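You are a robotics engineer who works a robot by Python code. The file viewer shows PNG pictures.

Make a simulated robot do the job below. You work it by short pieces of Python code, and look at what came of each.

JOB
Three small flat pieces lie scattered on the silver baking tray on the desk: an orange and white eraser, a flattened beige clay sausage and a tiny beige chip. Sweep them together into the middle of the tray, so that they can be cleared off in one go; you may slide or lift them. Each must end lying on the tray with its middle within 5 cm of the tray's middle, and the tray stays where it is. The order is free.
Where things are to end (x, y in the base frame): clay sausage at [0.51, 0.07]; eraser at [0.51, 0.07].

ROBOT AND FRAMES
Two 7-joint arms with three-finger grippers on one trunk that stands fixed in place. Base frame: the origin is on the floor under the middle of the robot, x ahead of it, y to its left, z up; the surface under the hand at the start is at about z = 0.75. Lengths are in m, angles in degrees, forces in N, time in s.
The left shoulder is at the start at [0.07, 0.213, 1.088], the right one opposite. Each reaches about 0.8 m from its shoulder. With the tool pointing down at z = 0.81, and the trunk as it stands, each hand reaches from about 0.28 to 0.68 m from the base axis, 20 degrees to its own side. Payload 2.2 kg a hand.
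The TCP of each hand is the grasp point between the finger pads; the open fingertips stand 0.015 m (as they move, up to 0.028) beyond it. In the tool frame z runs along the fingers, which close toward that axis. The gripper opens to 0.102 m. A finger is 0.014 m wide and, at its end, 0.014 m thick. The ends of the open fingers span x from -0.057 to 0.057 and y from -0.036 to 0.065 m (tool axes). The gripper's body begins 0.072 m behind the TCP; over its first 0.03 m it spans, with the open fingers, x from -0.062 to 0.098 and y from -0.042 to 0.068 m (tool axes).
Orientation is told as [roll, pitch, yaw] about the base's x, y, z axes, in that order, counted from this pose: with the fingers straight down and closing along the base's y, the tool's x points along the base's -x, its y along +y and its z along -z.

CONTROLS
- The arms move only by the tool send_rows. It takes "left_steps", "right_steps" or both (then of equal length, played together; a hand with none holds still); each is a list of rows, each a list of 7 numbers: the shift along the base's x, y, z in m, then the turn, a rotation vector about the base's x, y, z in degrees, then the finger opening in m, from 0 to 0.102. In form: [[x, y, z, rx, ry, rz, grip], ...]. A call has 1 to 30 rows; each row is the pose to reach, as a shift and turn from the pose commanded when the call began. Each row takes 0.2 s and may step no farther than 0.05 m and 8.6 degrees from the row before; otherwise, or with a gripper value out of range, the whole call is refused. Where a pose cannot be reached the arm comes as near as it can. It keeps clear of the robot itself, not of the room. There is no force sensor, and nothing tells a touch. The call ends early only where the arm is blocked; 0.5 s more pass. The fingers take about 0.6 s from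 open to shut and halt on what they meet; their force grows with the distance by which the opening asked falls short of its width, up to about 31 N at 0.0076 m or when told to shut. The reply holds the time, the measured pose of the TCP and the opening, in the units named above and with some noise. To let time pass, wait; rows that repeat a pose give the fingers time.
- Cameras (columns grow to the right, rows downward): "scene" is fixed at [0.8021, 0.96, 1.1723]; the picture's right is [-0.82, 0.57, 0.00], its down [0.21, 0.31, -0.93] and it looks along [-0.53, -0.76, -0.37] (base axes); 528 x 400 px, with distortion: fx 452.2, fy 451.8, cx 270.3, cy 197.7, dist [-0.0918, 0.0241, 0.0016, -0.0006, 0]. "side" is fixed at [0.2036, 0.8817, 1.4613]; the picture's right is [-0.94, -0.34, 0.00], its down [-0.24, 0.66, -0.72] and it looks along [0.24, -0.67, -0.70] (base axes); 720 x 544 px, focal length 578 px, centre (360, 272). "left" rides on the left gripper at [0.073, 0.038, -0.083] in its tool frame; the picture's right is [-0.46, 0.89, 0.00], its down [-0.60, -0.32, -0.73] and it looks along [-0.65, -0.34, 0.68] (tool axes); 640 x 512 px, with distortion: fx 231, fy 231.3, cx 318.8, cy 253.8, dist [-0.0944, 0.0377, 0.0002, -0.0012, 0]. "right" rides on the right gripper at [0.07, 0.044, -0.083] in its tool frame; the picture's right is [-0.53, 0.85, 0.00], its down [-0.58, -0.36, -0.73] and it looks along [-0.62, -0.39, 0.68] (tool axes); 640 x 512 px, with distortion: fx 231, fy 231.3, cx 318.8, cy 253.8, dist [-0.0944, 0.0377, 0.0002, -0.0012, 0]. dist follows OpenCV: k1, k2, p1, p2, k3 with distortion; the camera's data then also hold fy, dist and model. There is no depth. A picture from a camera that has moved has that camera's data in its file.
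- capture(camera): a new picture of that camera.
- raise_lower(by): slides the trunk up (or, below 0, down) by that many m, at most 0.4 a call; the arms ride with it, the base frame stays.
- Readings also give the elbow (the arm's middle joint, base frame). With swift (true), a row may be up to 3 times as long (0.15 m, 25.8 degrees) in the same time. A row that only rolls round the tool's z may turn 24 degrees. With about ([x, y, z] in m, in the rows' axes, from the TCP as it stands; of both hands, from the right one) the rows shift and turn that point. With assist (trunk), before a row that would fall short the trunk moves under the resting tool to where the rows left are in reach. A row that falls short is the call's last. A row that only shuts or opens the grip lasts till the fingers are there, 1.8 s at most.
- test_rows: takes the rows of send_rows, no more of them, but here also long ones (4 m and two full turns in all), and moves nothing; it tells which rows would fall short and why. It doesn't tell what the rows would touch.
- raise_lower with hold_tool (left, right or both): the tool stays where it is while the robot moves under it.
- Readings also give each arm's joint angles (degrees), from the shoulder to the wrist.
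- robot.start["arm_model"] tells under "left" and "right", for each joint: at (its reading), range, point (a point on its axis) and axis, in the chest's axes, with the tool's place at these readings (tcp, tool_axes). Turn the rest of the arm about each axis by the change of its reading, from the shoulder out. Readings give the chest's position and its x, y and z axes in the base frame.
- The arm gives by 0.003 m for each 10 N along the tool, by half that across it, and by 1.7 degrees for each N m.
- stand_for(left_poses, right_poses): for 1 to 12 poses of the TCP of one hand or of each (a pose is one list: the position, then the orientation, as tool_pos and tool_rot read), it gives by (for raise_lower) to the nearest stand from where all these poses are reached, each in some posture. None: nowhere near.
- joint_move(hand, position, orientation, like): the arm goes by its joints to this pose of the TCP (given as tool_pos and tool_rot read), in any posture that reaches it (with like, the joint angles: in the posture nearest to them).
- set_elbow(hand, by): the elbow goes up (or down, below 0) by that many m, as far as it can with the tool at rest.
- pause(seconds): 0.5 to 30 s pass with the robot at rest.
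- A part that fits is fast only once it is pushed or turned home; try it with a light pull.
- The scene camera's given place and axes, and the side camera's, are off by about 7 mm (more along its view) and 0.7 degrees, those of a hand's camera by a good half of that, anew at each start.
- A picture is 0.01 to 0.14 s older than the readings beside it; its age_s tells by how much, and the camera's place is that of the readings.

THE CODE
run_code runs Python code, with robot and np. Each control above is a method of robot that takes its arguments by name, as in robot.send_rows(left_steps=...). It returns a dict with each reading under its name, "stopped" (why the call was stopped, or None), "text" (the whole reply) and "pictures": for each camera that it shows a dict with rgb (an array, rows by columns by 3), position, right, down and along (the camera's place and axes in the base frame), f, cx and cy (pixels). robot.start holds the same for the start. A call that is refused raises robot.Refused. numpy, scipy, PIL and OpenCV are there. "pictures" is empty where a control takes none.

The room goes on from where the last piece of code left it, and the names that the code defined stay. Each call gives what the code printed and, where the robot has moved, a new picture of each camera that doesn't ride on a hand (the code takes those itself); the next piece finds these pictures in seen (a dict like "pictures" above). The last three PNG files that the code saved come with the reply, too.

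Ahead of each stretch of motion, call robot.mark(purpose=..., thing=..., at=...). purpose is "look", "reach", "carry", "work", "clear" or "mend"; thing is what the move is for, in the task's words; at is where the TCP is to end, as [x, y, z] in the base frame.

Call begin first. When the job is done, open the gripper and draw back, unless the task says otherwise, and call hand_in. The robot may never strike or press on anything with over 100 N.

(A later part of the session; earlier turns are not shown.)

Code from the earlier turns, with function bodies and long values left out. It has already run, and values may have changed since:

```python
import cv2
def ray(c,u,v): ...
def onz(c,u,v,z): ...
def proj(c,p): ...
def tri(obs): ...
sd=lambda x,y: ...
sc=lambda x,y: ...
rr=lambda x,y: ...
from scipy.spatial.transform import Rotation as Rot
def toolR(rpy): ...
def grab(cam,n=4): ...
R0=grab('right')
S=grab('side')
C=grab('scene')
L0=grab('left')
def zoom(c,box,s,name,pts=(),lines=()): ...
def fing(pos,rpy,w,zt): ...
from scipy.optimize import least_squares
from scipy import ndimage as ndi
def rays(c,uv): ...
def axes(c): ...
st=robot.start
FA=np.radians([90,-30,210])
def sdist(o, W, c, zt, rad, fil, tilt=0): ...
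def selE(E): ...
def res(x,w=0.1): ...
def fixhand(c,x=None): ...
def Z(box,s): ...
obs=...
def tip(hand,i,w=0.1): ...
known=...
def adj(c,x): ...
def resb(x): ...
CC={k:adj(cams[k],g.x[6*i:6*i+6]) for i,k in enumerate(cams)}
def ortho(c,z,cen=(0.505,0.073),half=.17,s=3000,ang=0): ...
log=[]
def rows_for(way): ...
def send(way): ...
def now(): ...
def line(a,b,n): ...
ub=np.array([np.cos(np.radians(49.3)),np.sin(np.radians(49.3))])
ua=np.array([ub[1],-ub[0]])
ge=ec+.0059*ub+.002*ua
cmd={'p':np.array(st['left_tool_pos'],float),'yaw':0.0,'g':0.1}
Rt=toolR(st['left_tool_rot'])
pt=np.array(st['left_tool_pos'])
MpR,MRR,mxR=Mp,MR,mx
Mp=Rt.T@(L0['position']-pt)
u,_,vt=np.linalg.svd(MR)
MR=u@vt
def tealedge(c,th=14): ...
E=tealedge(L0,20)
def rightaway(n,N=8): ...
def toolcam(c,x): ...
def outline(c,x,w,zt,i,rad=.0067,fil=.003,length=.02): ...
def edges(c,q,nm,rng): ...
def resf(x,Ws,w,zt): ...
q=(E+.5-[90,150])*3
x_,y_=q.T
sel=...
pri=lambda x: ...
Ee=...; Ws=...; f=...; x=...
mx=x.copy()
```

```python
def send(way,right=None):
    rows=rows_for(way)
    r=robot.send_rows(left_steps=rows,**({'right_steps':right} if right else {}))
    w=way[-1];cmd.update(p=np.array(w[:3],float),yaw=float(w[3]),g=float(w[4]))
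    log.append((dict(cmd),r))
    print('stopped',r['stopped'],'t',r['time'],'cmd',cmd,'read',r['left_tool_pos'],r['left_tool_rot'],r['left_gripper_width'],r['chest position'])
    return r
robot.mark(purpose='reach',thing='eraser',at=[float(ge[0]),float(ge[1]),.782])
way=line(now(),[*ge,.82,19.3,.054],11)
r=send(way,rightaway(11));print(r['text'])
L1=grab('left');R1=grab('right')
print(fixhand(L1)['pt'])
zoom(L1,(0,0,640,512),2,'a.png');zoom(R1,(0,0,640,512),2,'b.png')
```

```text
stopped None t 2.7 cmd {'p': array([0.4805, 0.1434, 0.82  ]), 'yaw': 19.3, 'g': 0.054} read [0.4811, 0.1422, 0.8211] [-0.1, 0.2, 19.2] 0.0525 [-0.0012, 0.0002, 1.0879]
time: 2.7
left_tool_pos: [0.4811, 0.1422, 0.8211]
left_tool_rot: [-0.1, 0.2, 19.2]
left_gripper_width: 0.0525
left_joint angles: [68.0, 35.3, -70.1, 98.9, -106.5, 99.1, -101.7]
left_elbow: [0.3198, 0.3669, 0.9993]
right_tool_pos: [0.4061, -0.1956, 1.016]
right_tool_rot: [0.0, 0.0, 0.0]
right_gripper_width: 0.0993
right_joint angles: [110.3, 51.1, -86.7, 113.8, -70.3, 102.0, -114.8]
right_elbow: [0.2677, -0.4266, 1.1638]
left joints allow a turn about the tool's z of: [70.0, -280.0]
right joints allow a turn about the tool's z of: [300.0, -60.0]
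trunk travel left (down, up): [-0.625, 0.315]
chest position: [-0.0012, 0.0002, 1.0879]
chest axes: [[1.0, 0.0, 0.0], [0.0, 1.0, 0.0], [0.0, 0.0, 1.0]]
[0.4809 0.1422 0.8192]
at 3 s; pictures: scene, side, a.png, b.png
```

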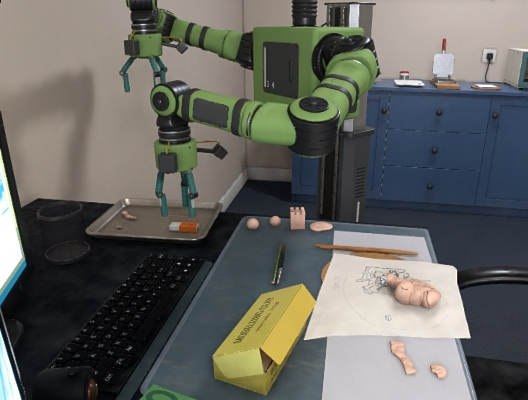

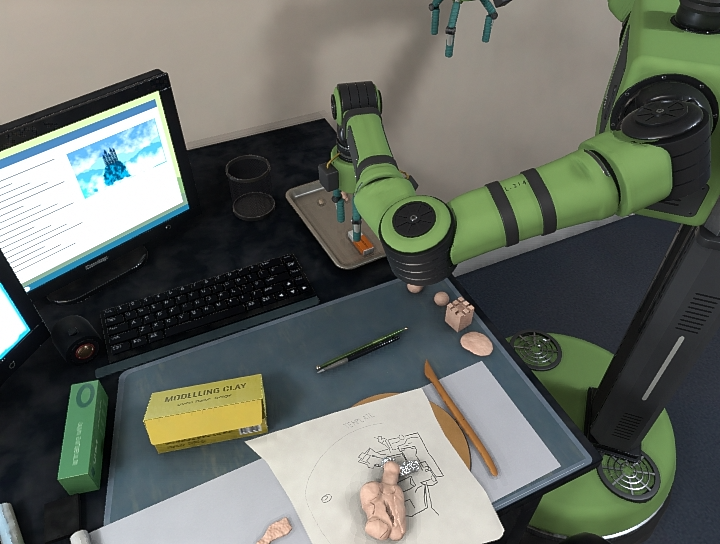

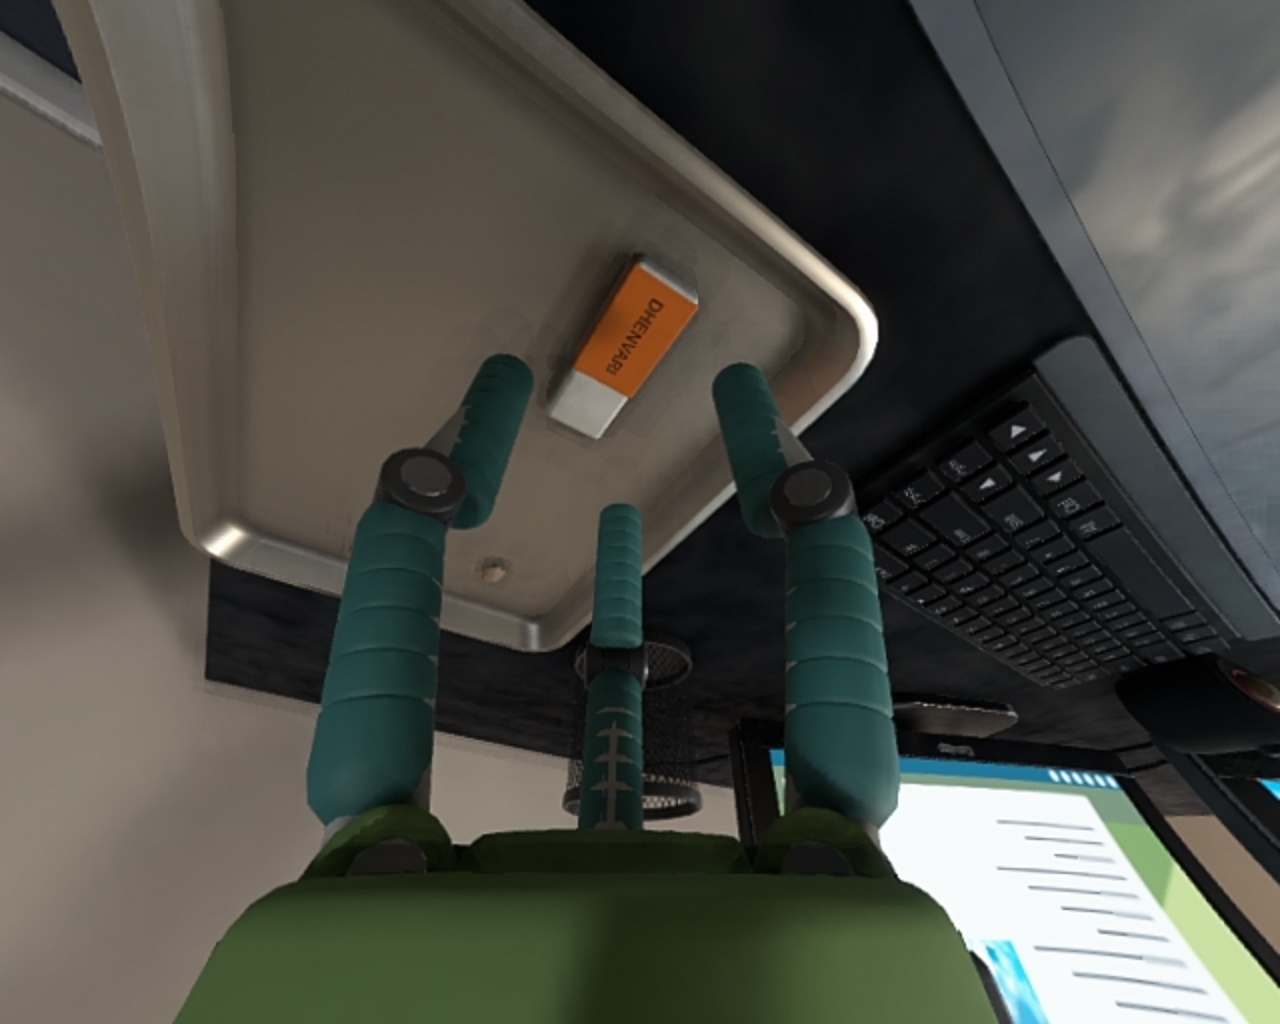

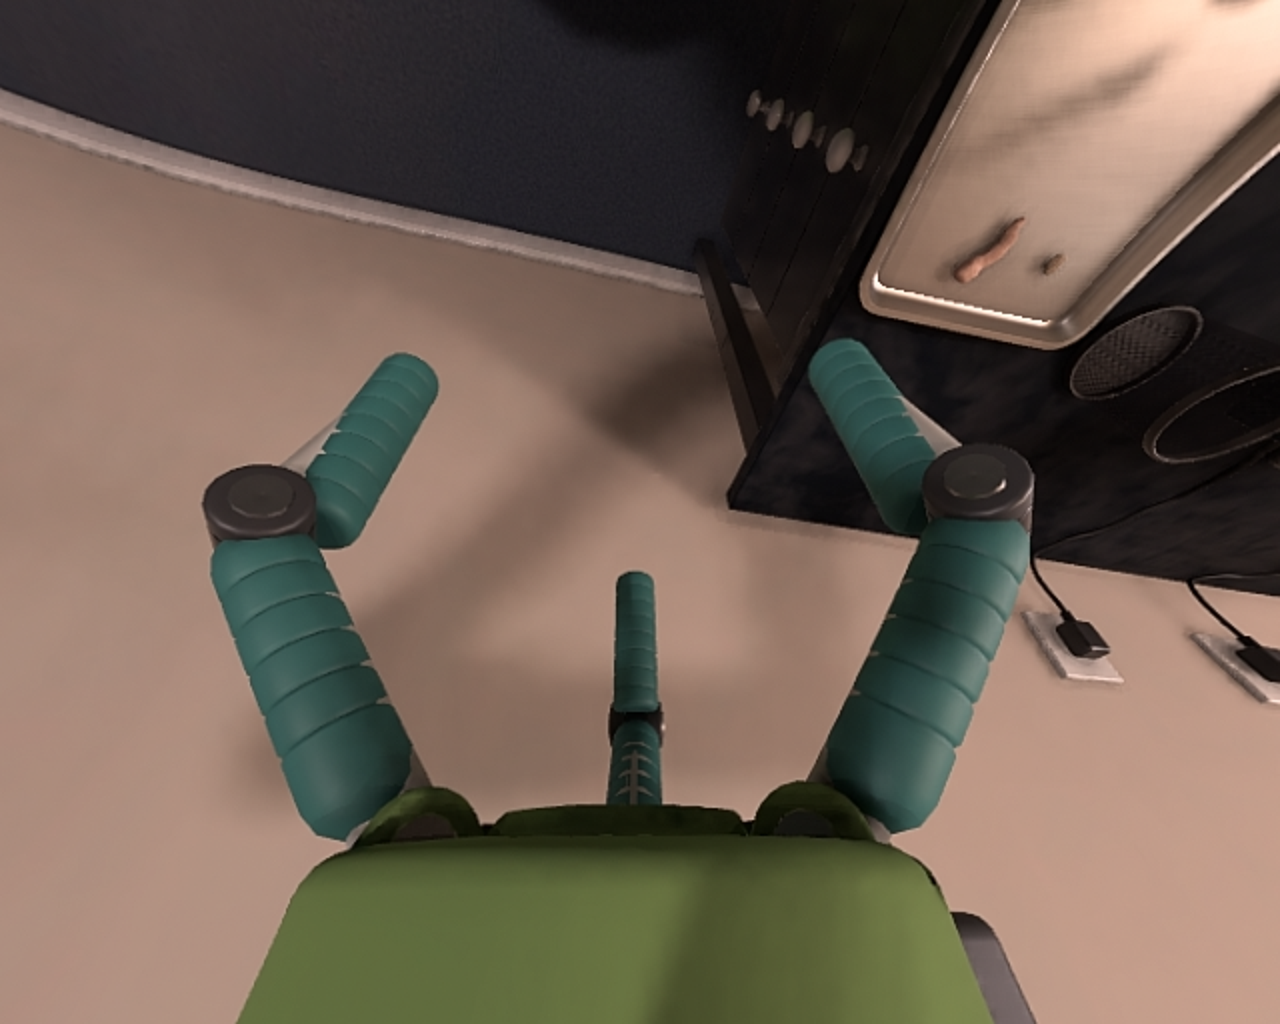

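```python
def fitfing(c,w,zt,show=None,use=(0,1,2)):
    y=np.array([w,zt])*1e3
    for rng in [5,3,2]:
        Ee={i:edges(c,*outline(c,mx,y[0]*1e-3,y[1]*1e-3,i,length=.014),rng) for i in use}
        Ws={i:rays(c,e) for i,e in Ee.items()}
        f=least_squares(lambda y:resf(mx,Ws,y[0]*1e-3,y[1]*1e-3),y,loss='cauchy');y=f.x
    print('w,zt',y,np.std(f.fun)*.5)
    if show: zoom(c,(220,150,420,300),6,show,pts=np.vstack(list(Ee.values())))
    return y*1e-3,Ws
y1,WsL1=fitfing(L1,.053,.026,'a.png')
zoom(L1,(230,115,370,300),7,'b.png')
zoom(R1,(460,90,560,160),10,'c.png')
```

```text
w,zt [53.5677 27.0571] 0.17504158580430887
at 3 s; pictures: a.png, b.png, c.png
```

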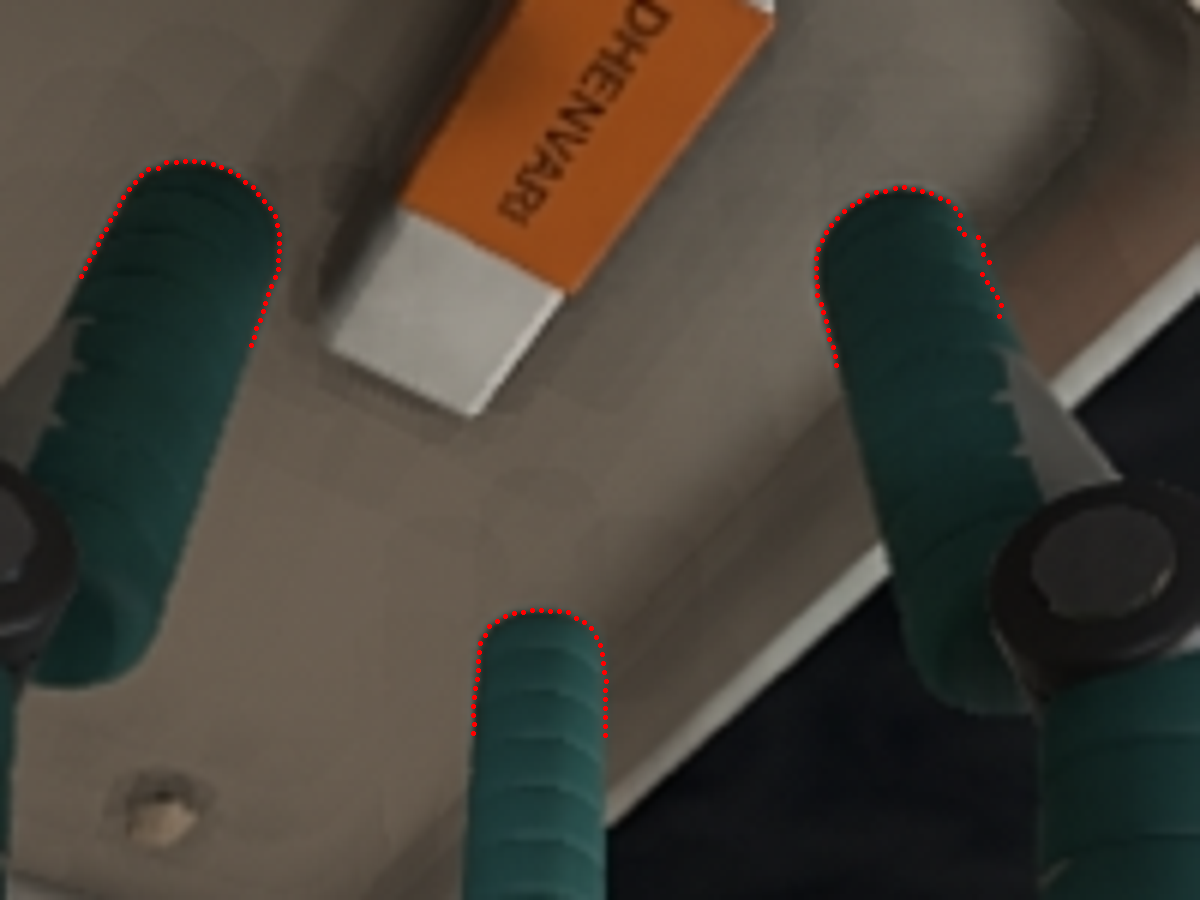

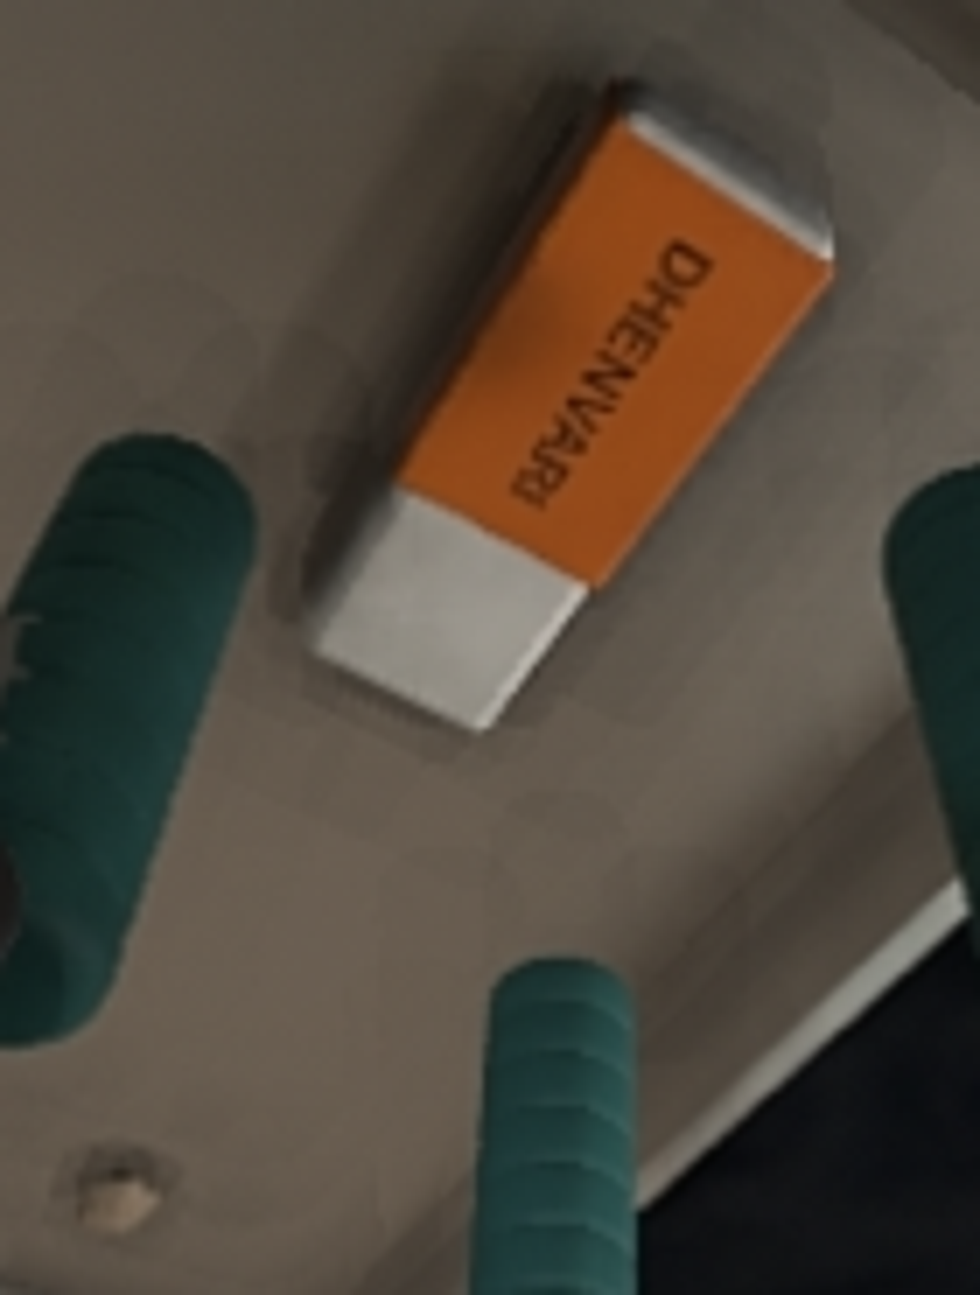

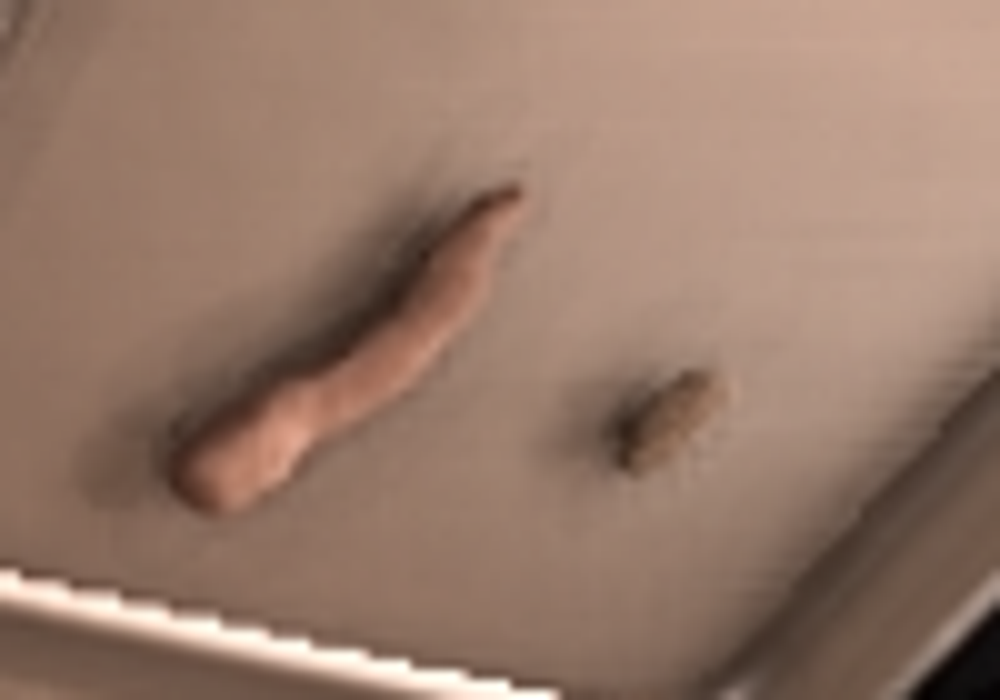

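```python
S1=grab('side');C1=grab('scene')
zoom(C1,(140,185,220,245),14,'a.png');zoom(S1,(310,180,390,270),12,'b.png');zoom(C,(140,185,220,245),14,'c.png')
```

```text
at 3 s; pictures: a.png, b.png, c.png
```

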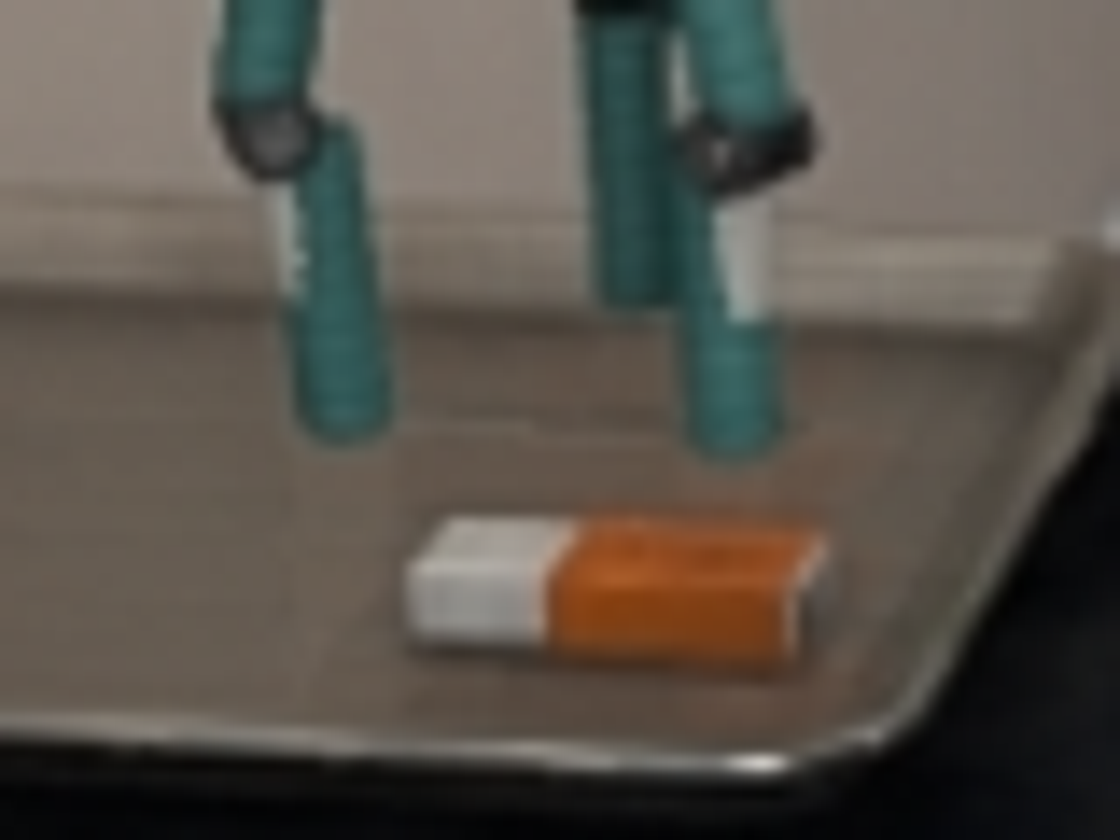

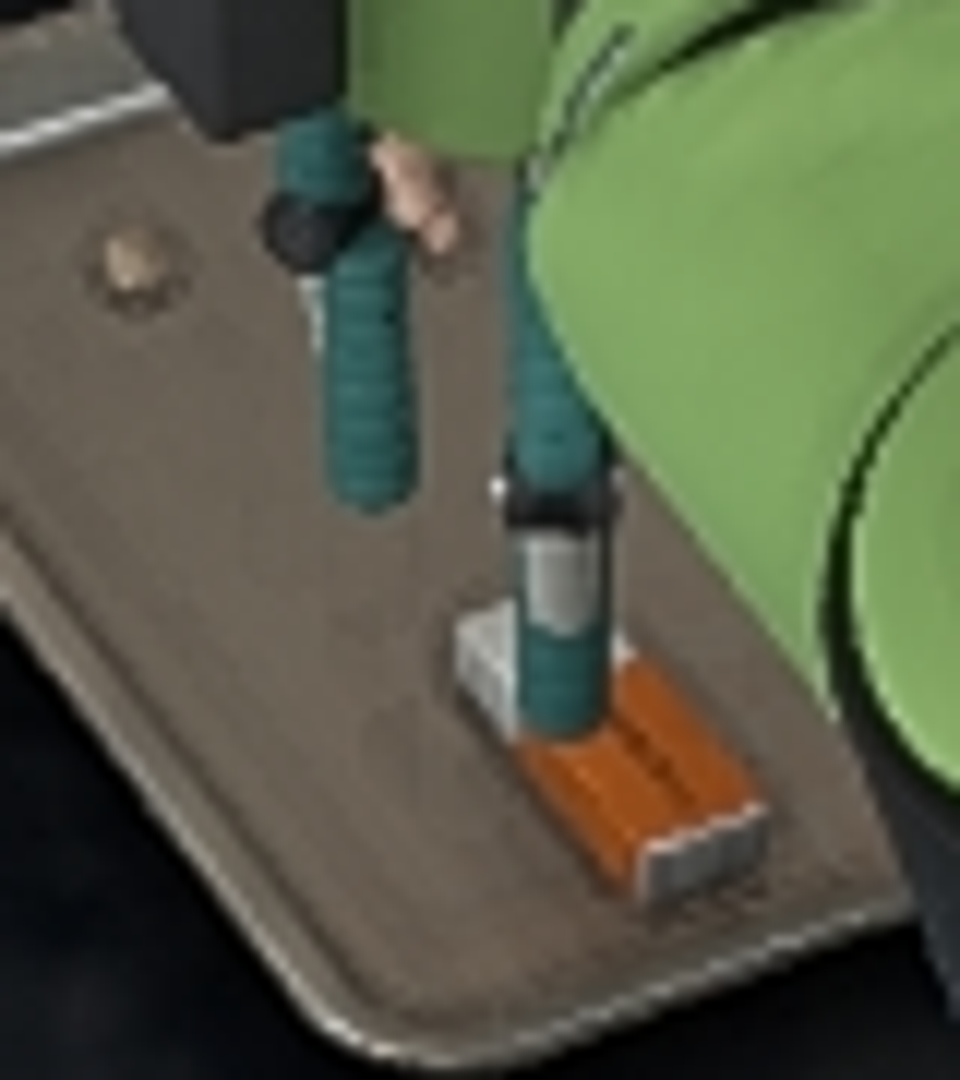

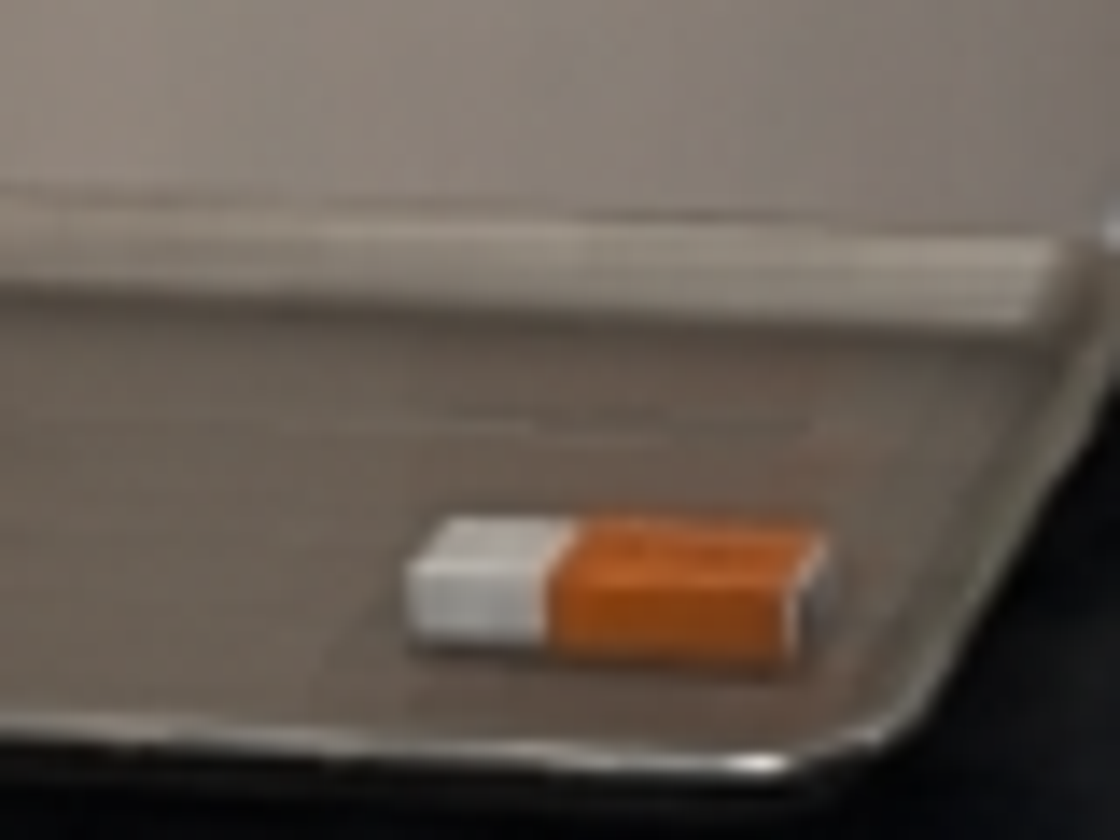

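```python
l2=Z((230,115),7);c4=Z((140,185),14);s4=Z((310,180),12);r2=Z((460,90),10)
def fixR(c):
    global Mp,MR
    a,b=Mp,MR;Mp,MR=MpR,MRR;d=fixhand(c,mxR);Mp,MR=a,b;return d
cams={'S':S,'C':C,'L':fixhand(L0),'R':fixR(R0),'L1':fixhand(L1),'R1':fixR(R1)}
sig={'S':(7,.6),'C':(7,.6),'L':(.8,.3),'R':(1,.25),'L1':(.4,.2),'R1':(1,.25)}
for k,uv in dict(chip=(118,1200),ew1=(482,732),ew2=(313,652),em1=(597,589),em2=(397,486),eo1=(835,258),eo2=(628,114)).items(): obs[k]['L1']=l2(*uv)
obs['chip']['R1']=r2(675,420);obs['sbig']['R1']=r2(225,468);obs['stip']['R1']=r2(510,200)
obs['ew1']['C']=c4(410,568);obs['ew2']['C']=c4(450,517);obs['em1']['C']=c4(549,573);obs['em2']['C']=c4(580,519);obs['eo1']['C']=c4(794,586);obs['eo2']['C']=c4(828,533)
obs['eo1']['S']=s4(645,850);obs['eo2']['S']=s4(767,805);obs['ew1']['S']=s4(455,625)
def tipc(c,i,w,zt): return c['pt']+c['Rt']@[(w/2+.007)*np.cos(FA[i]),(w/2+.007)*np.sin(FA[i]),zt]
known=known[:12]+[('C',tipc(cams['L1'],0,*y1),c4(732,453)),('C',tipc(cams['L1'],2,*y1),c4(345,433)),('C',tipc(cams['L1'],1,*y1),c4(640,300)),('S',tipc(cams['L1'],0,*y1),s4(561,716)),('S',tipc(cams['L1'],2,*y1),s4(372,489))]
def runba():
    names=list(obs);X0=np.array([tri([(cams[k],*uv) for k,uv in obs[n].items()])[0] for n in names]);nc=6*len(cams)
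    def resb(x):
        cc={k:adj(cams[k],x[6*i:6*i+6]) for i,k in enumerate(cams)}
        X=x[nc:].reshape(-1,3)*1e-3;o=[]
        for n,p in zip(names,X):
            for k,uv in obs[n].items(): o+=list((proj(cc[k],p)-uv)/(.5 if n not in('sbig','stip','chip') else .9))
        for k,p,uv in known: o+=list((proj(cc[k],p)-uv)/.5)
        for i,k in enumerate(cams): o+=list(x[6*i:6*i+3]/sig[k][0])+list(x[6*i+3:6*i+6]/sig[k][1])
        return np.array(o)
    g=least_squares(resb,np.r_[np.zeros(nc),X0.ravel()*1e3])
    sdv=np.sqrt(np.diag(np.linalg.inv(g.jac.T@g.jac)))
    print(g.x[:nc].reshape(-1,6),np.std(g.fun),np.abs(g.fun).max())
    XX=dict(zip(names,g.x[nc:].reshape(-1,3)*1e-3))
    for n,s in zip(names,sdv[nc:].reshape(-1,3)): print(n,XX[n],s.round(1))
    return XX,{k:adj(cams[k],g.x[6*i:6*i+6]) for i,k in enumerate(cams)}
XX,CC=runba()
def zat(c,uv,xy):
    o,w=ray(c,*uv);t=((xy[:2]-o[:2])@w[:2])/(w[:2]@w[:2]);return (o+t*w)[2]
print('floor',zat(CC['C'],c4(413,643),XX['ew1']),zat(CC['C'],c4(550,651),XX['em1']),zat(CC['C'],c4(792,661),XX['eo1']),zat(CC['S'],s4(648,908),XX['eo1']),zat(CC['S'],s4(765,858),XX['eo2']))
ortho(CC['L1'],.752).save('a.png');ortho(CC['L1'],.768).save('b.png')
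```

```text
[[ 0.6548  0.4734 -2.6401  0.2268  0.2831  0.2534]
 [ 5.0362  8.0364 -0.7007 -0.1722 -0.0608  0.7203]
 [-0.1629 -0.1595  0.3037 -0.1901 -0.0455 -0.0277]
 [-0.2304  0.1726  0.2413  0.0401  0.039   0.0175]
 [-0.215  -0.0844  0.1759 -0.1162  0.0085  0.0235]
 [ 0.1477  0.3833  0.2403  0.182  -0.1076  0.0645]] 0.5458198906585987 1.7522337480870078
chip [0.5902 0.0521 0.7536] [1.  1.  1.1]
sbig [ 0.561  -0.0067  0.7576] [1.  1.1 1.4]
stip [0.5447 0.0303 0.7554] [1.  1.1 1.4]
ew1 [0.5043 0.128  0.7629] [0.6 0.6 0.8]
ew2 [0.4914 0.1128 0.7636] [0.6 0.6 0.8]
em1 [0.4883 0.1426 0.7637] [0.5 0.6 0.8]
em2 [0.4745 0.1263 0.7641] [0.5 0.6 0.8]
eo1 [0.4595 0.1671 0.7632] [0.5 0.5 0.8]
eo2 [0.4457 0.1517 0.7635] [0.5 0.5 0.9]
ball1 [0.3497 0.2151 0.7616] [0.7 1.2 1.2]
ball2 [0.3003 0.2288 0.7608] [0.6 1.2 1.3]
knife [0.2915 0.3518 0.7544] [0.6 0.8 1.2]
pen [0.3382 0.3053 0.7546] [1.  1.5 2.4]
tower [0.2597 0.281  0.75  ] [0.6 1.1 1.4]
paper [0.2134 0.3238 0.7518] [0.6 1.  1.4]
floor 0.7514313220038926 0.7515976867368458 0.7519905183755493 0.7517149902231206 0.752995476481322
at 3 s; pictures: a.png, b.png
```

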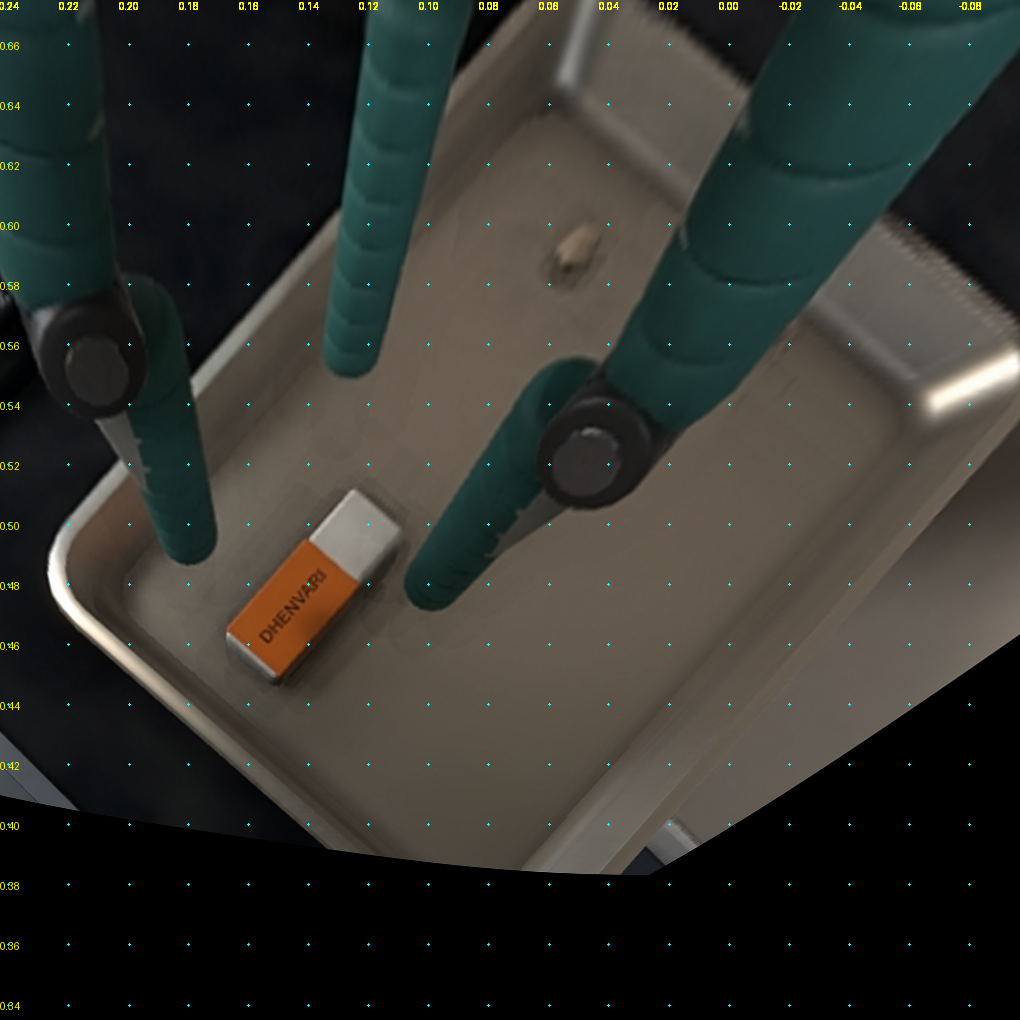

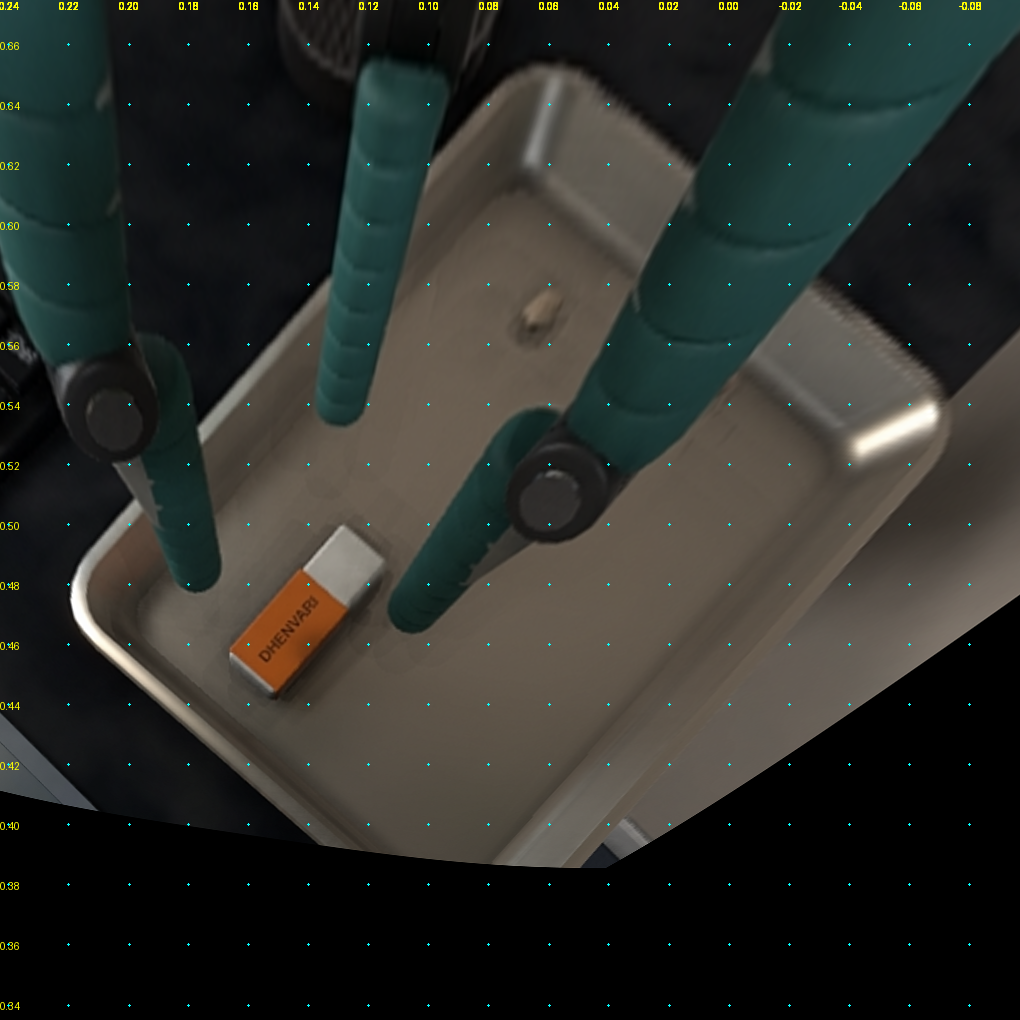

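```python
M=np.array([.507,.073]);FL=.7517
g1=np.array([.4803,.1443])
way=line(now(),[*g1,.7835,19.3,.054],4)
way+=[[*g1,.7835,19.3,.054],[*g1,.7835,19.3,.028]]
r=send(way)
L2=grab('left');C2=grab('scene');print(fixhand(L2)['pt'])
y2,_=fitfing(L2,r['left_gripper_width']+.001,.028,'a.png')
zoom(L2,(0,0,640,512),2,'b.png');zoom(C2,(140,185,220,245),14,'c.png')
```

```text
stopped None t 4.6 cmd {'p': array([0.4803, 0.1443, 0.7835]), 'yaw': 19.3, 'g': 0.028} read [0.4823, 0.1452, 0.7851] [-0.2, 0.1, 19.3] 0.0303 [-0.0013, 0.0002, 1.0879]
[0.4804 0.1445 0.7834]
w,zt [31.9311 27.9578] 0.3508279285923374
at 5 s; pictures: scene, side, a.png, b.png, c.png
```

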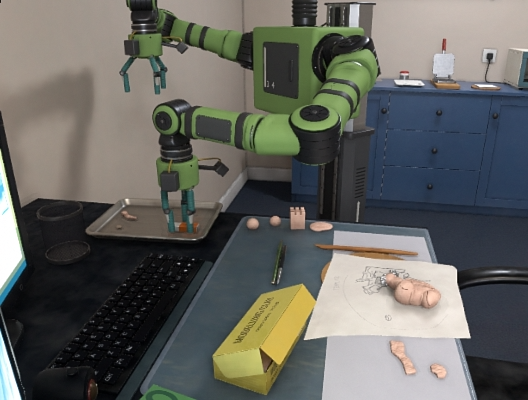

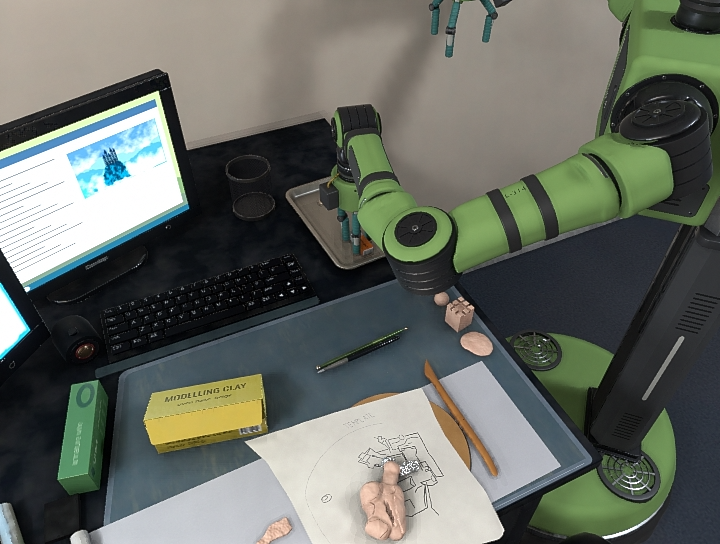

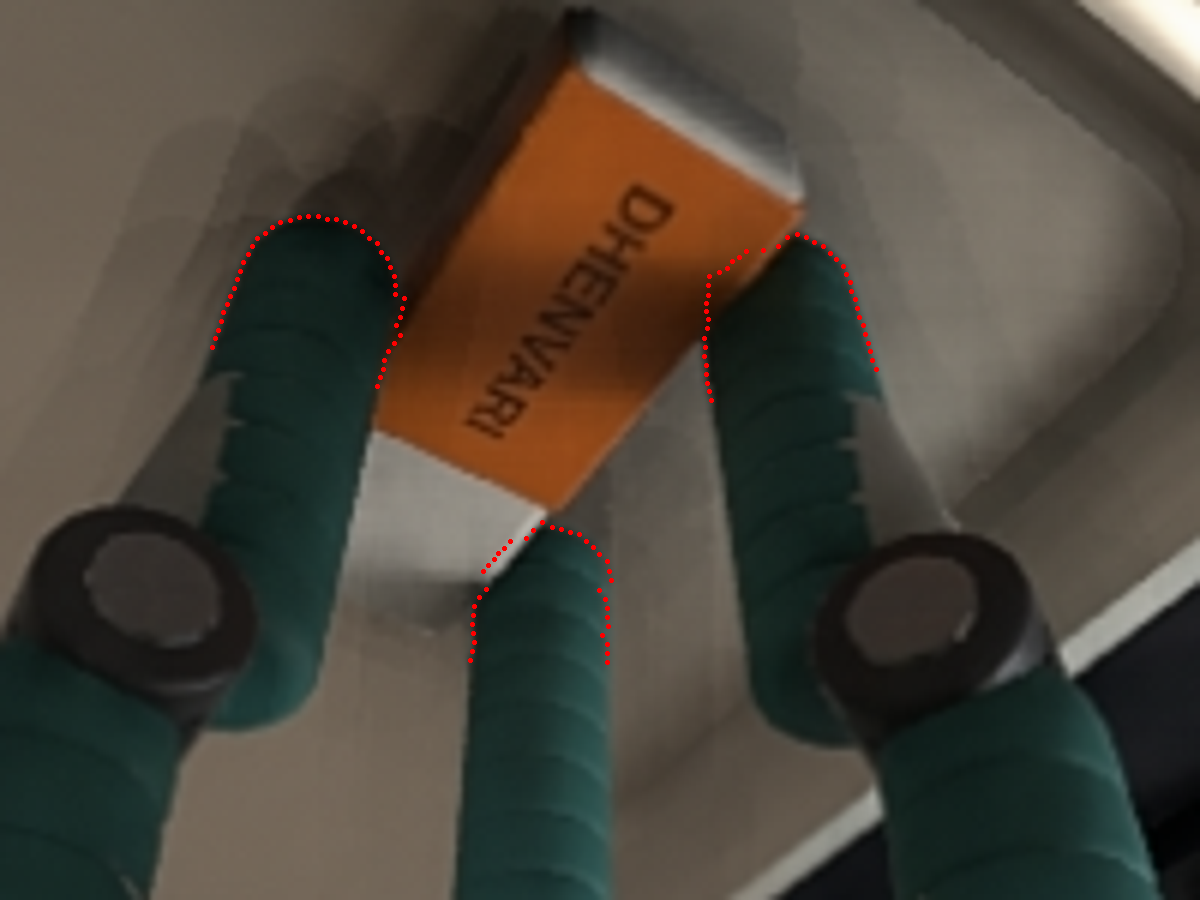

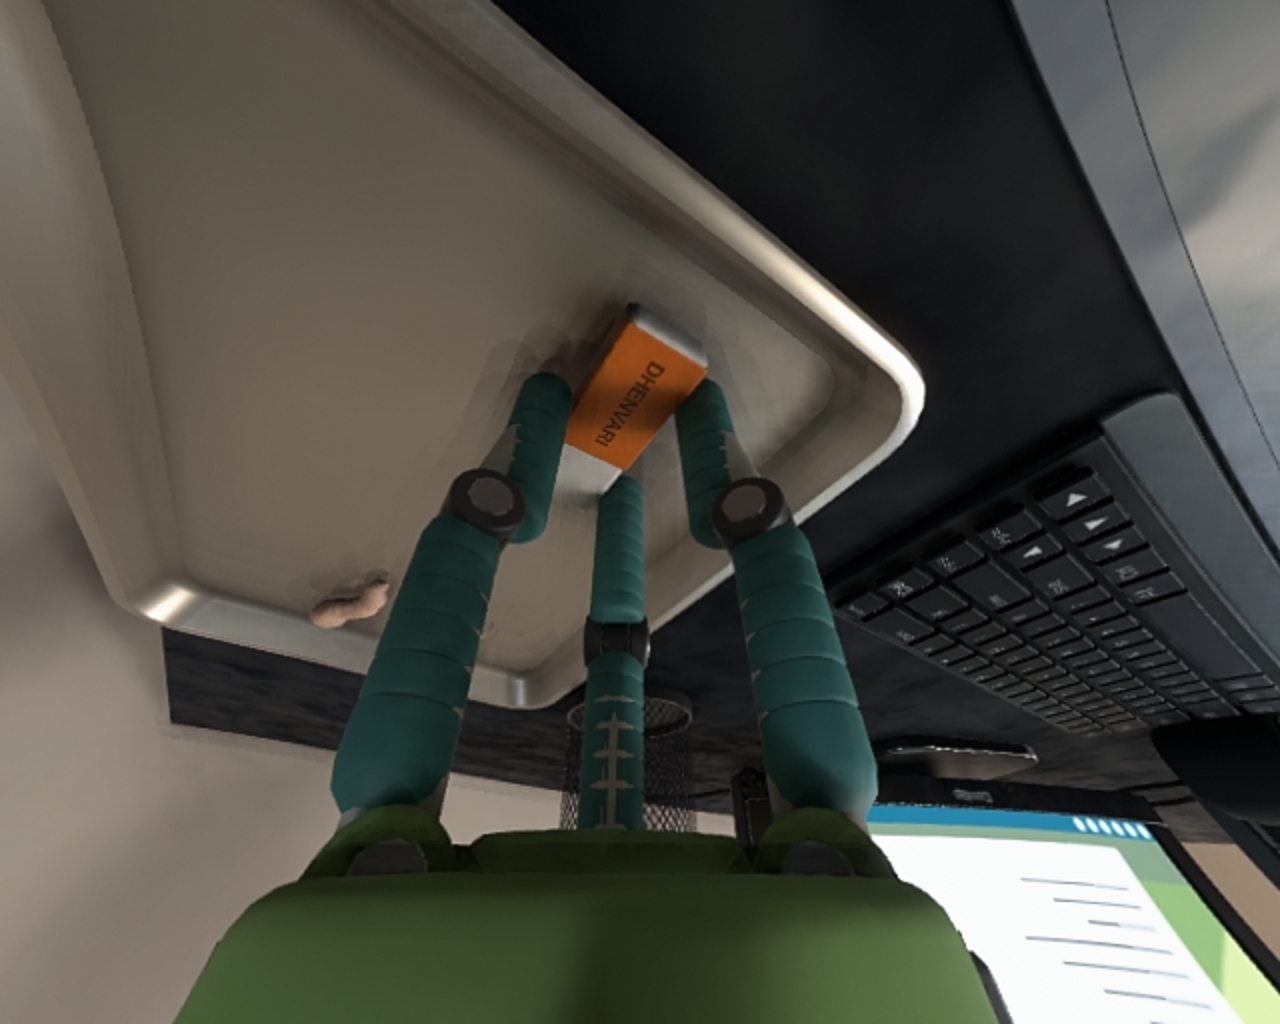

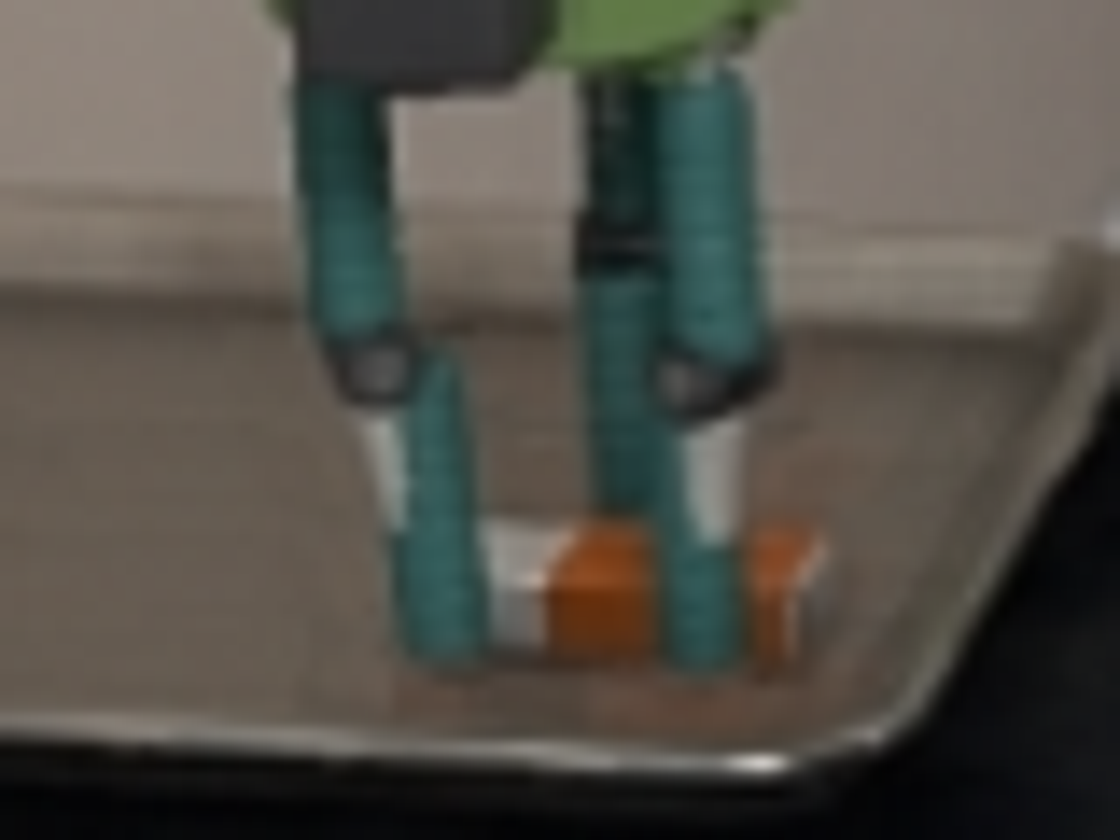

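```python
p1=M+(-.021+.002)*ua+(.013+.0059)*ub;print(p1)
def arc(a,b,n,h):
    out=[]
    for i in range(n):
        t=(i+1)/n;s=np.clip((t-.1)/.8,0,1);s=.5-.5*np.cos(np.pi*s)
        w=a+(np.array(b)-a)*s;w[2]+=h*np.sin(np.pi*t);out.append(w)
    return out
robot.mark(purpose='carry',thing='eraser',at=[*map(float,p1),.7835])
r=send(arc(now(),[*p1,.7836,19.3,.028],7,.010))
L3=grab('left');print(fixhand(L3)['pt'])
zoom(L3,(0,0,640,512),2,'a.png');zoom(L3,(220,150,420,300),6,'b.png')
```

```text
[0.5049 0.0997]
stopped None t 6.5 cmd {'p': array([0.5049, 0.0997, 0.7836]), 'yaw': 19.3, 'g': 0.028} read [0.504, 0.0987, 0.7853] [-0.1, 0.0, 19.1] 0.0303 [-0.0012, 0.0002, 1.0879]
[0.5032 0.0995 0.7849]
at 7 s; pictures: scene, side, a.png, b.png
```

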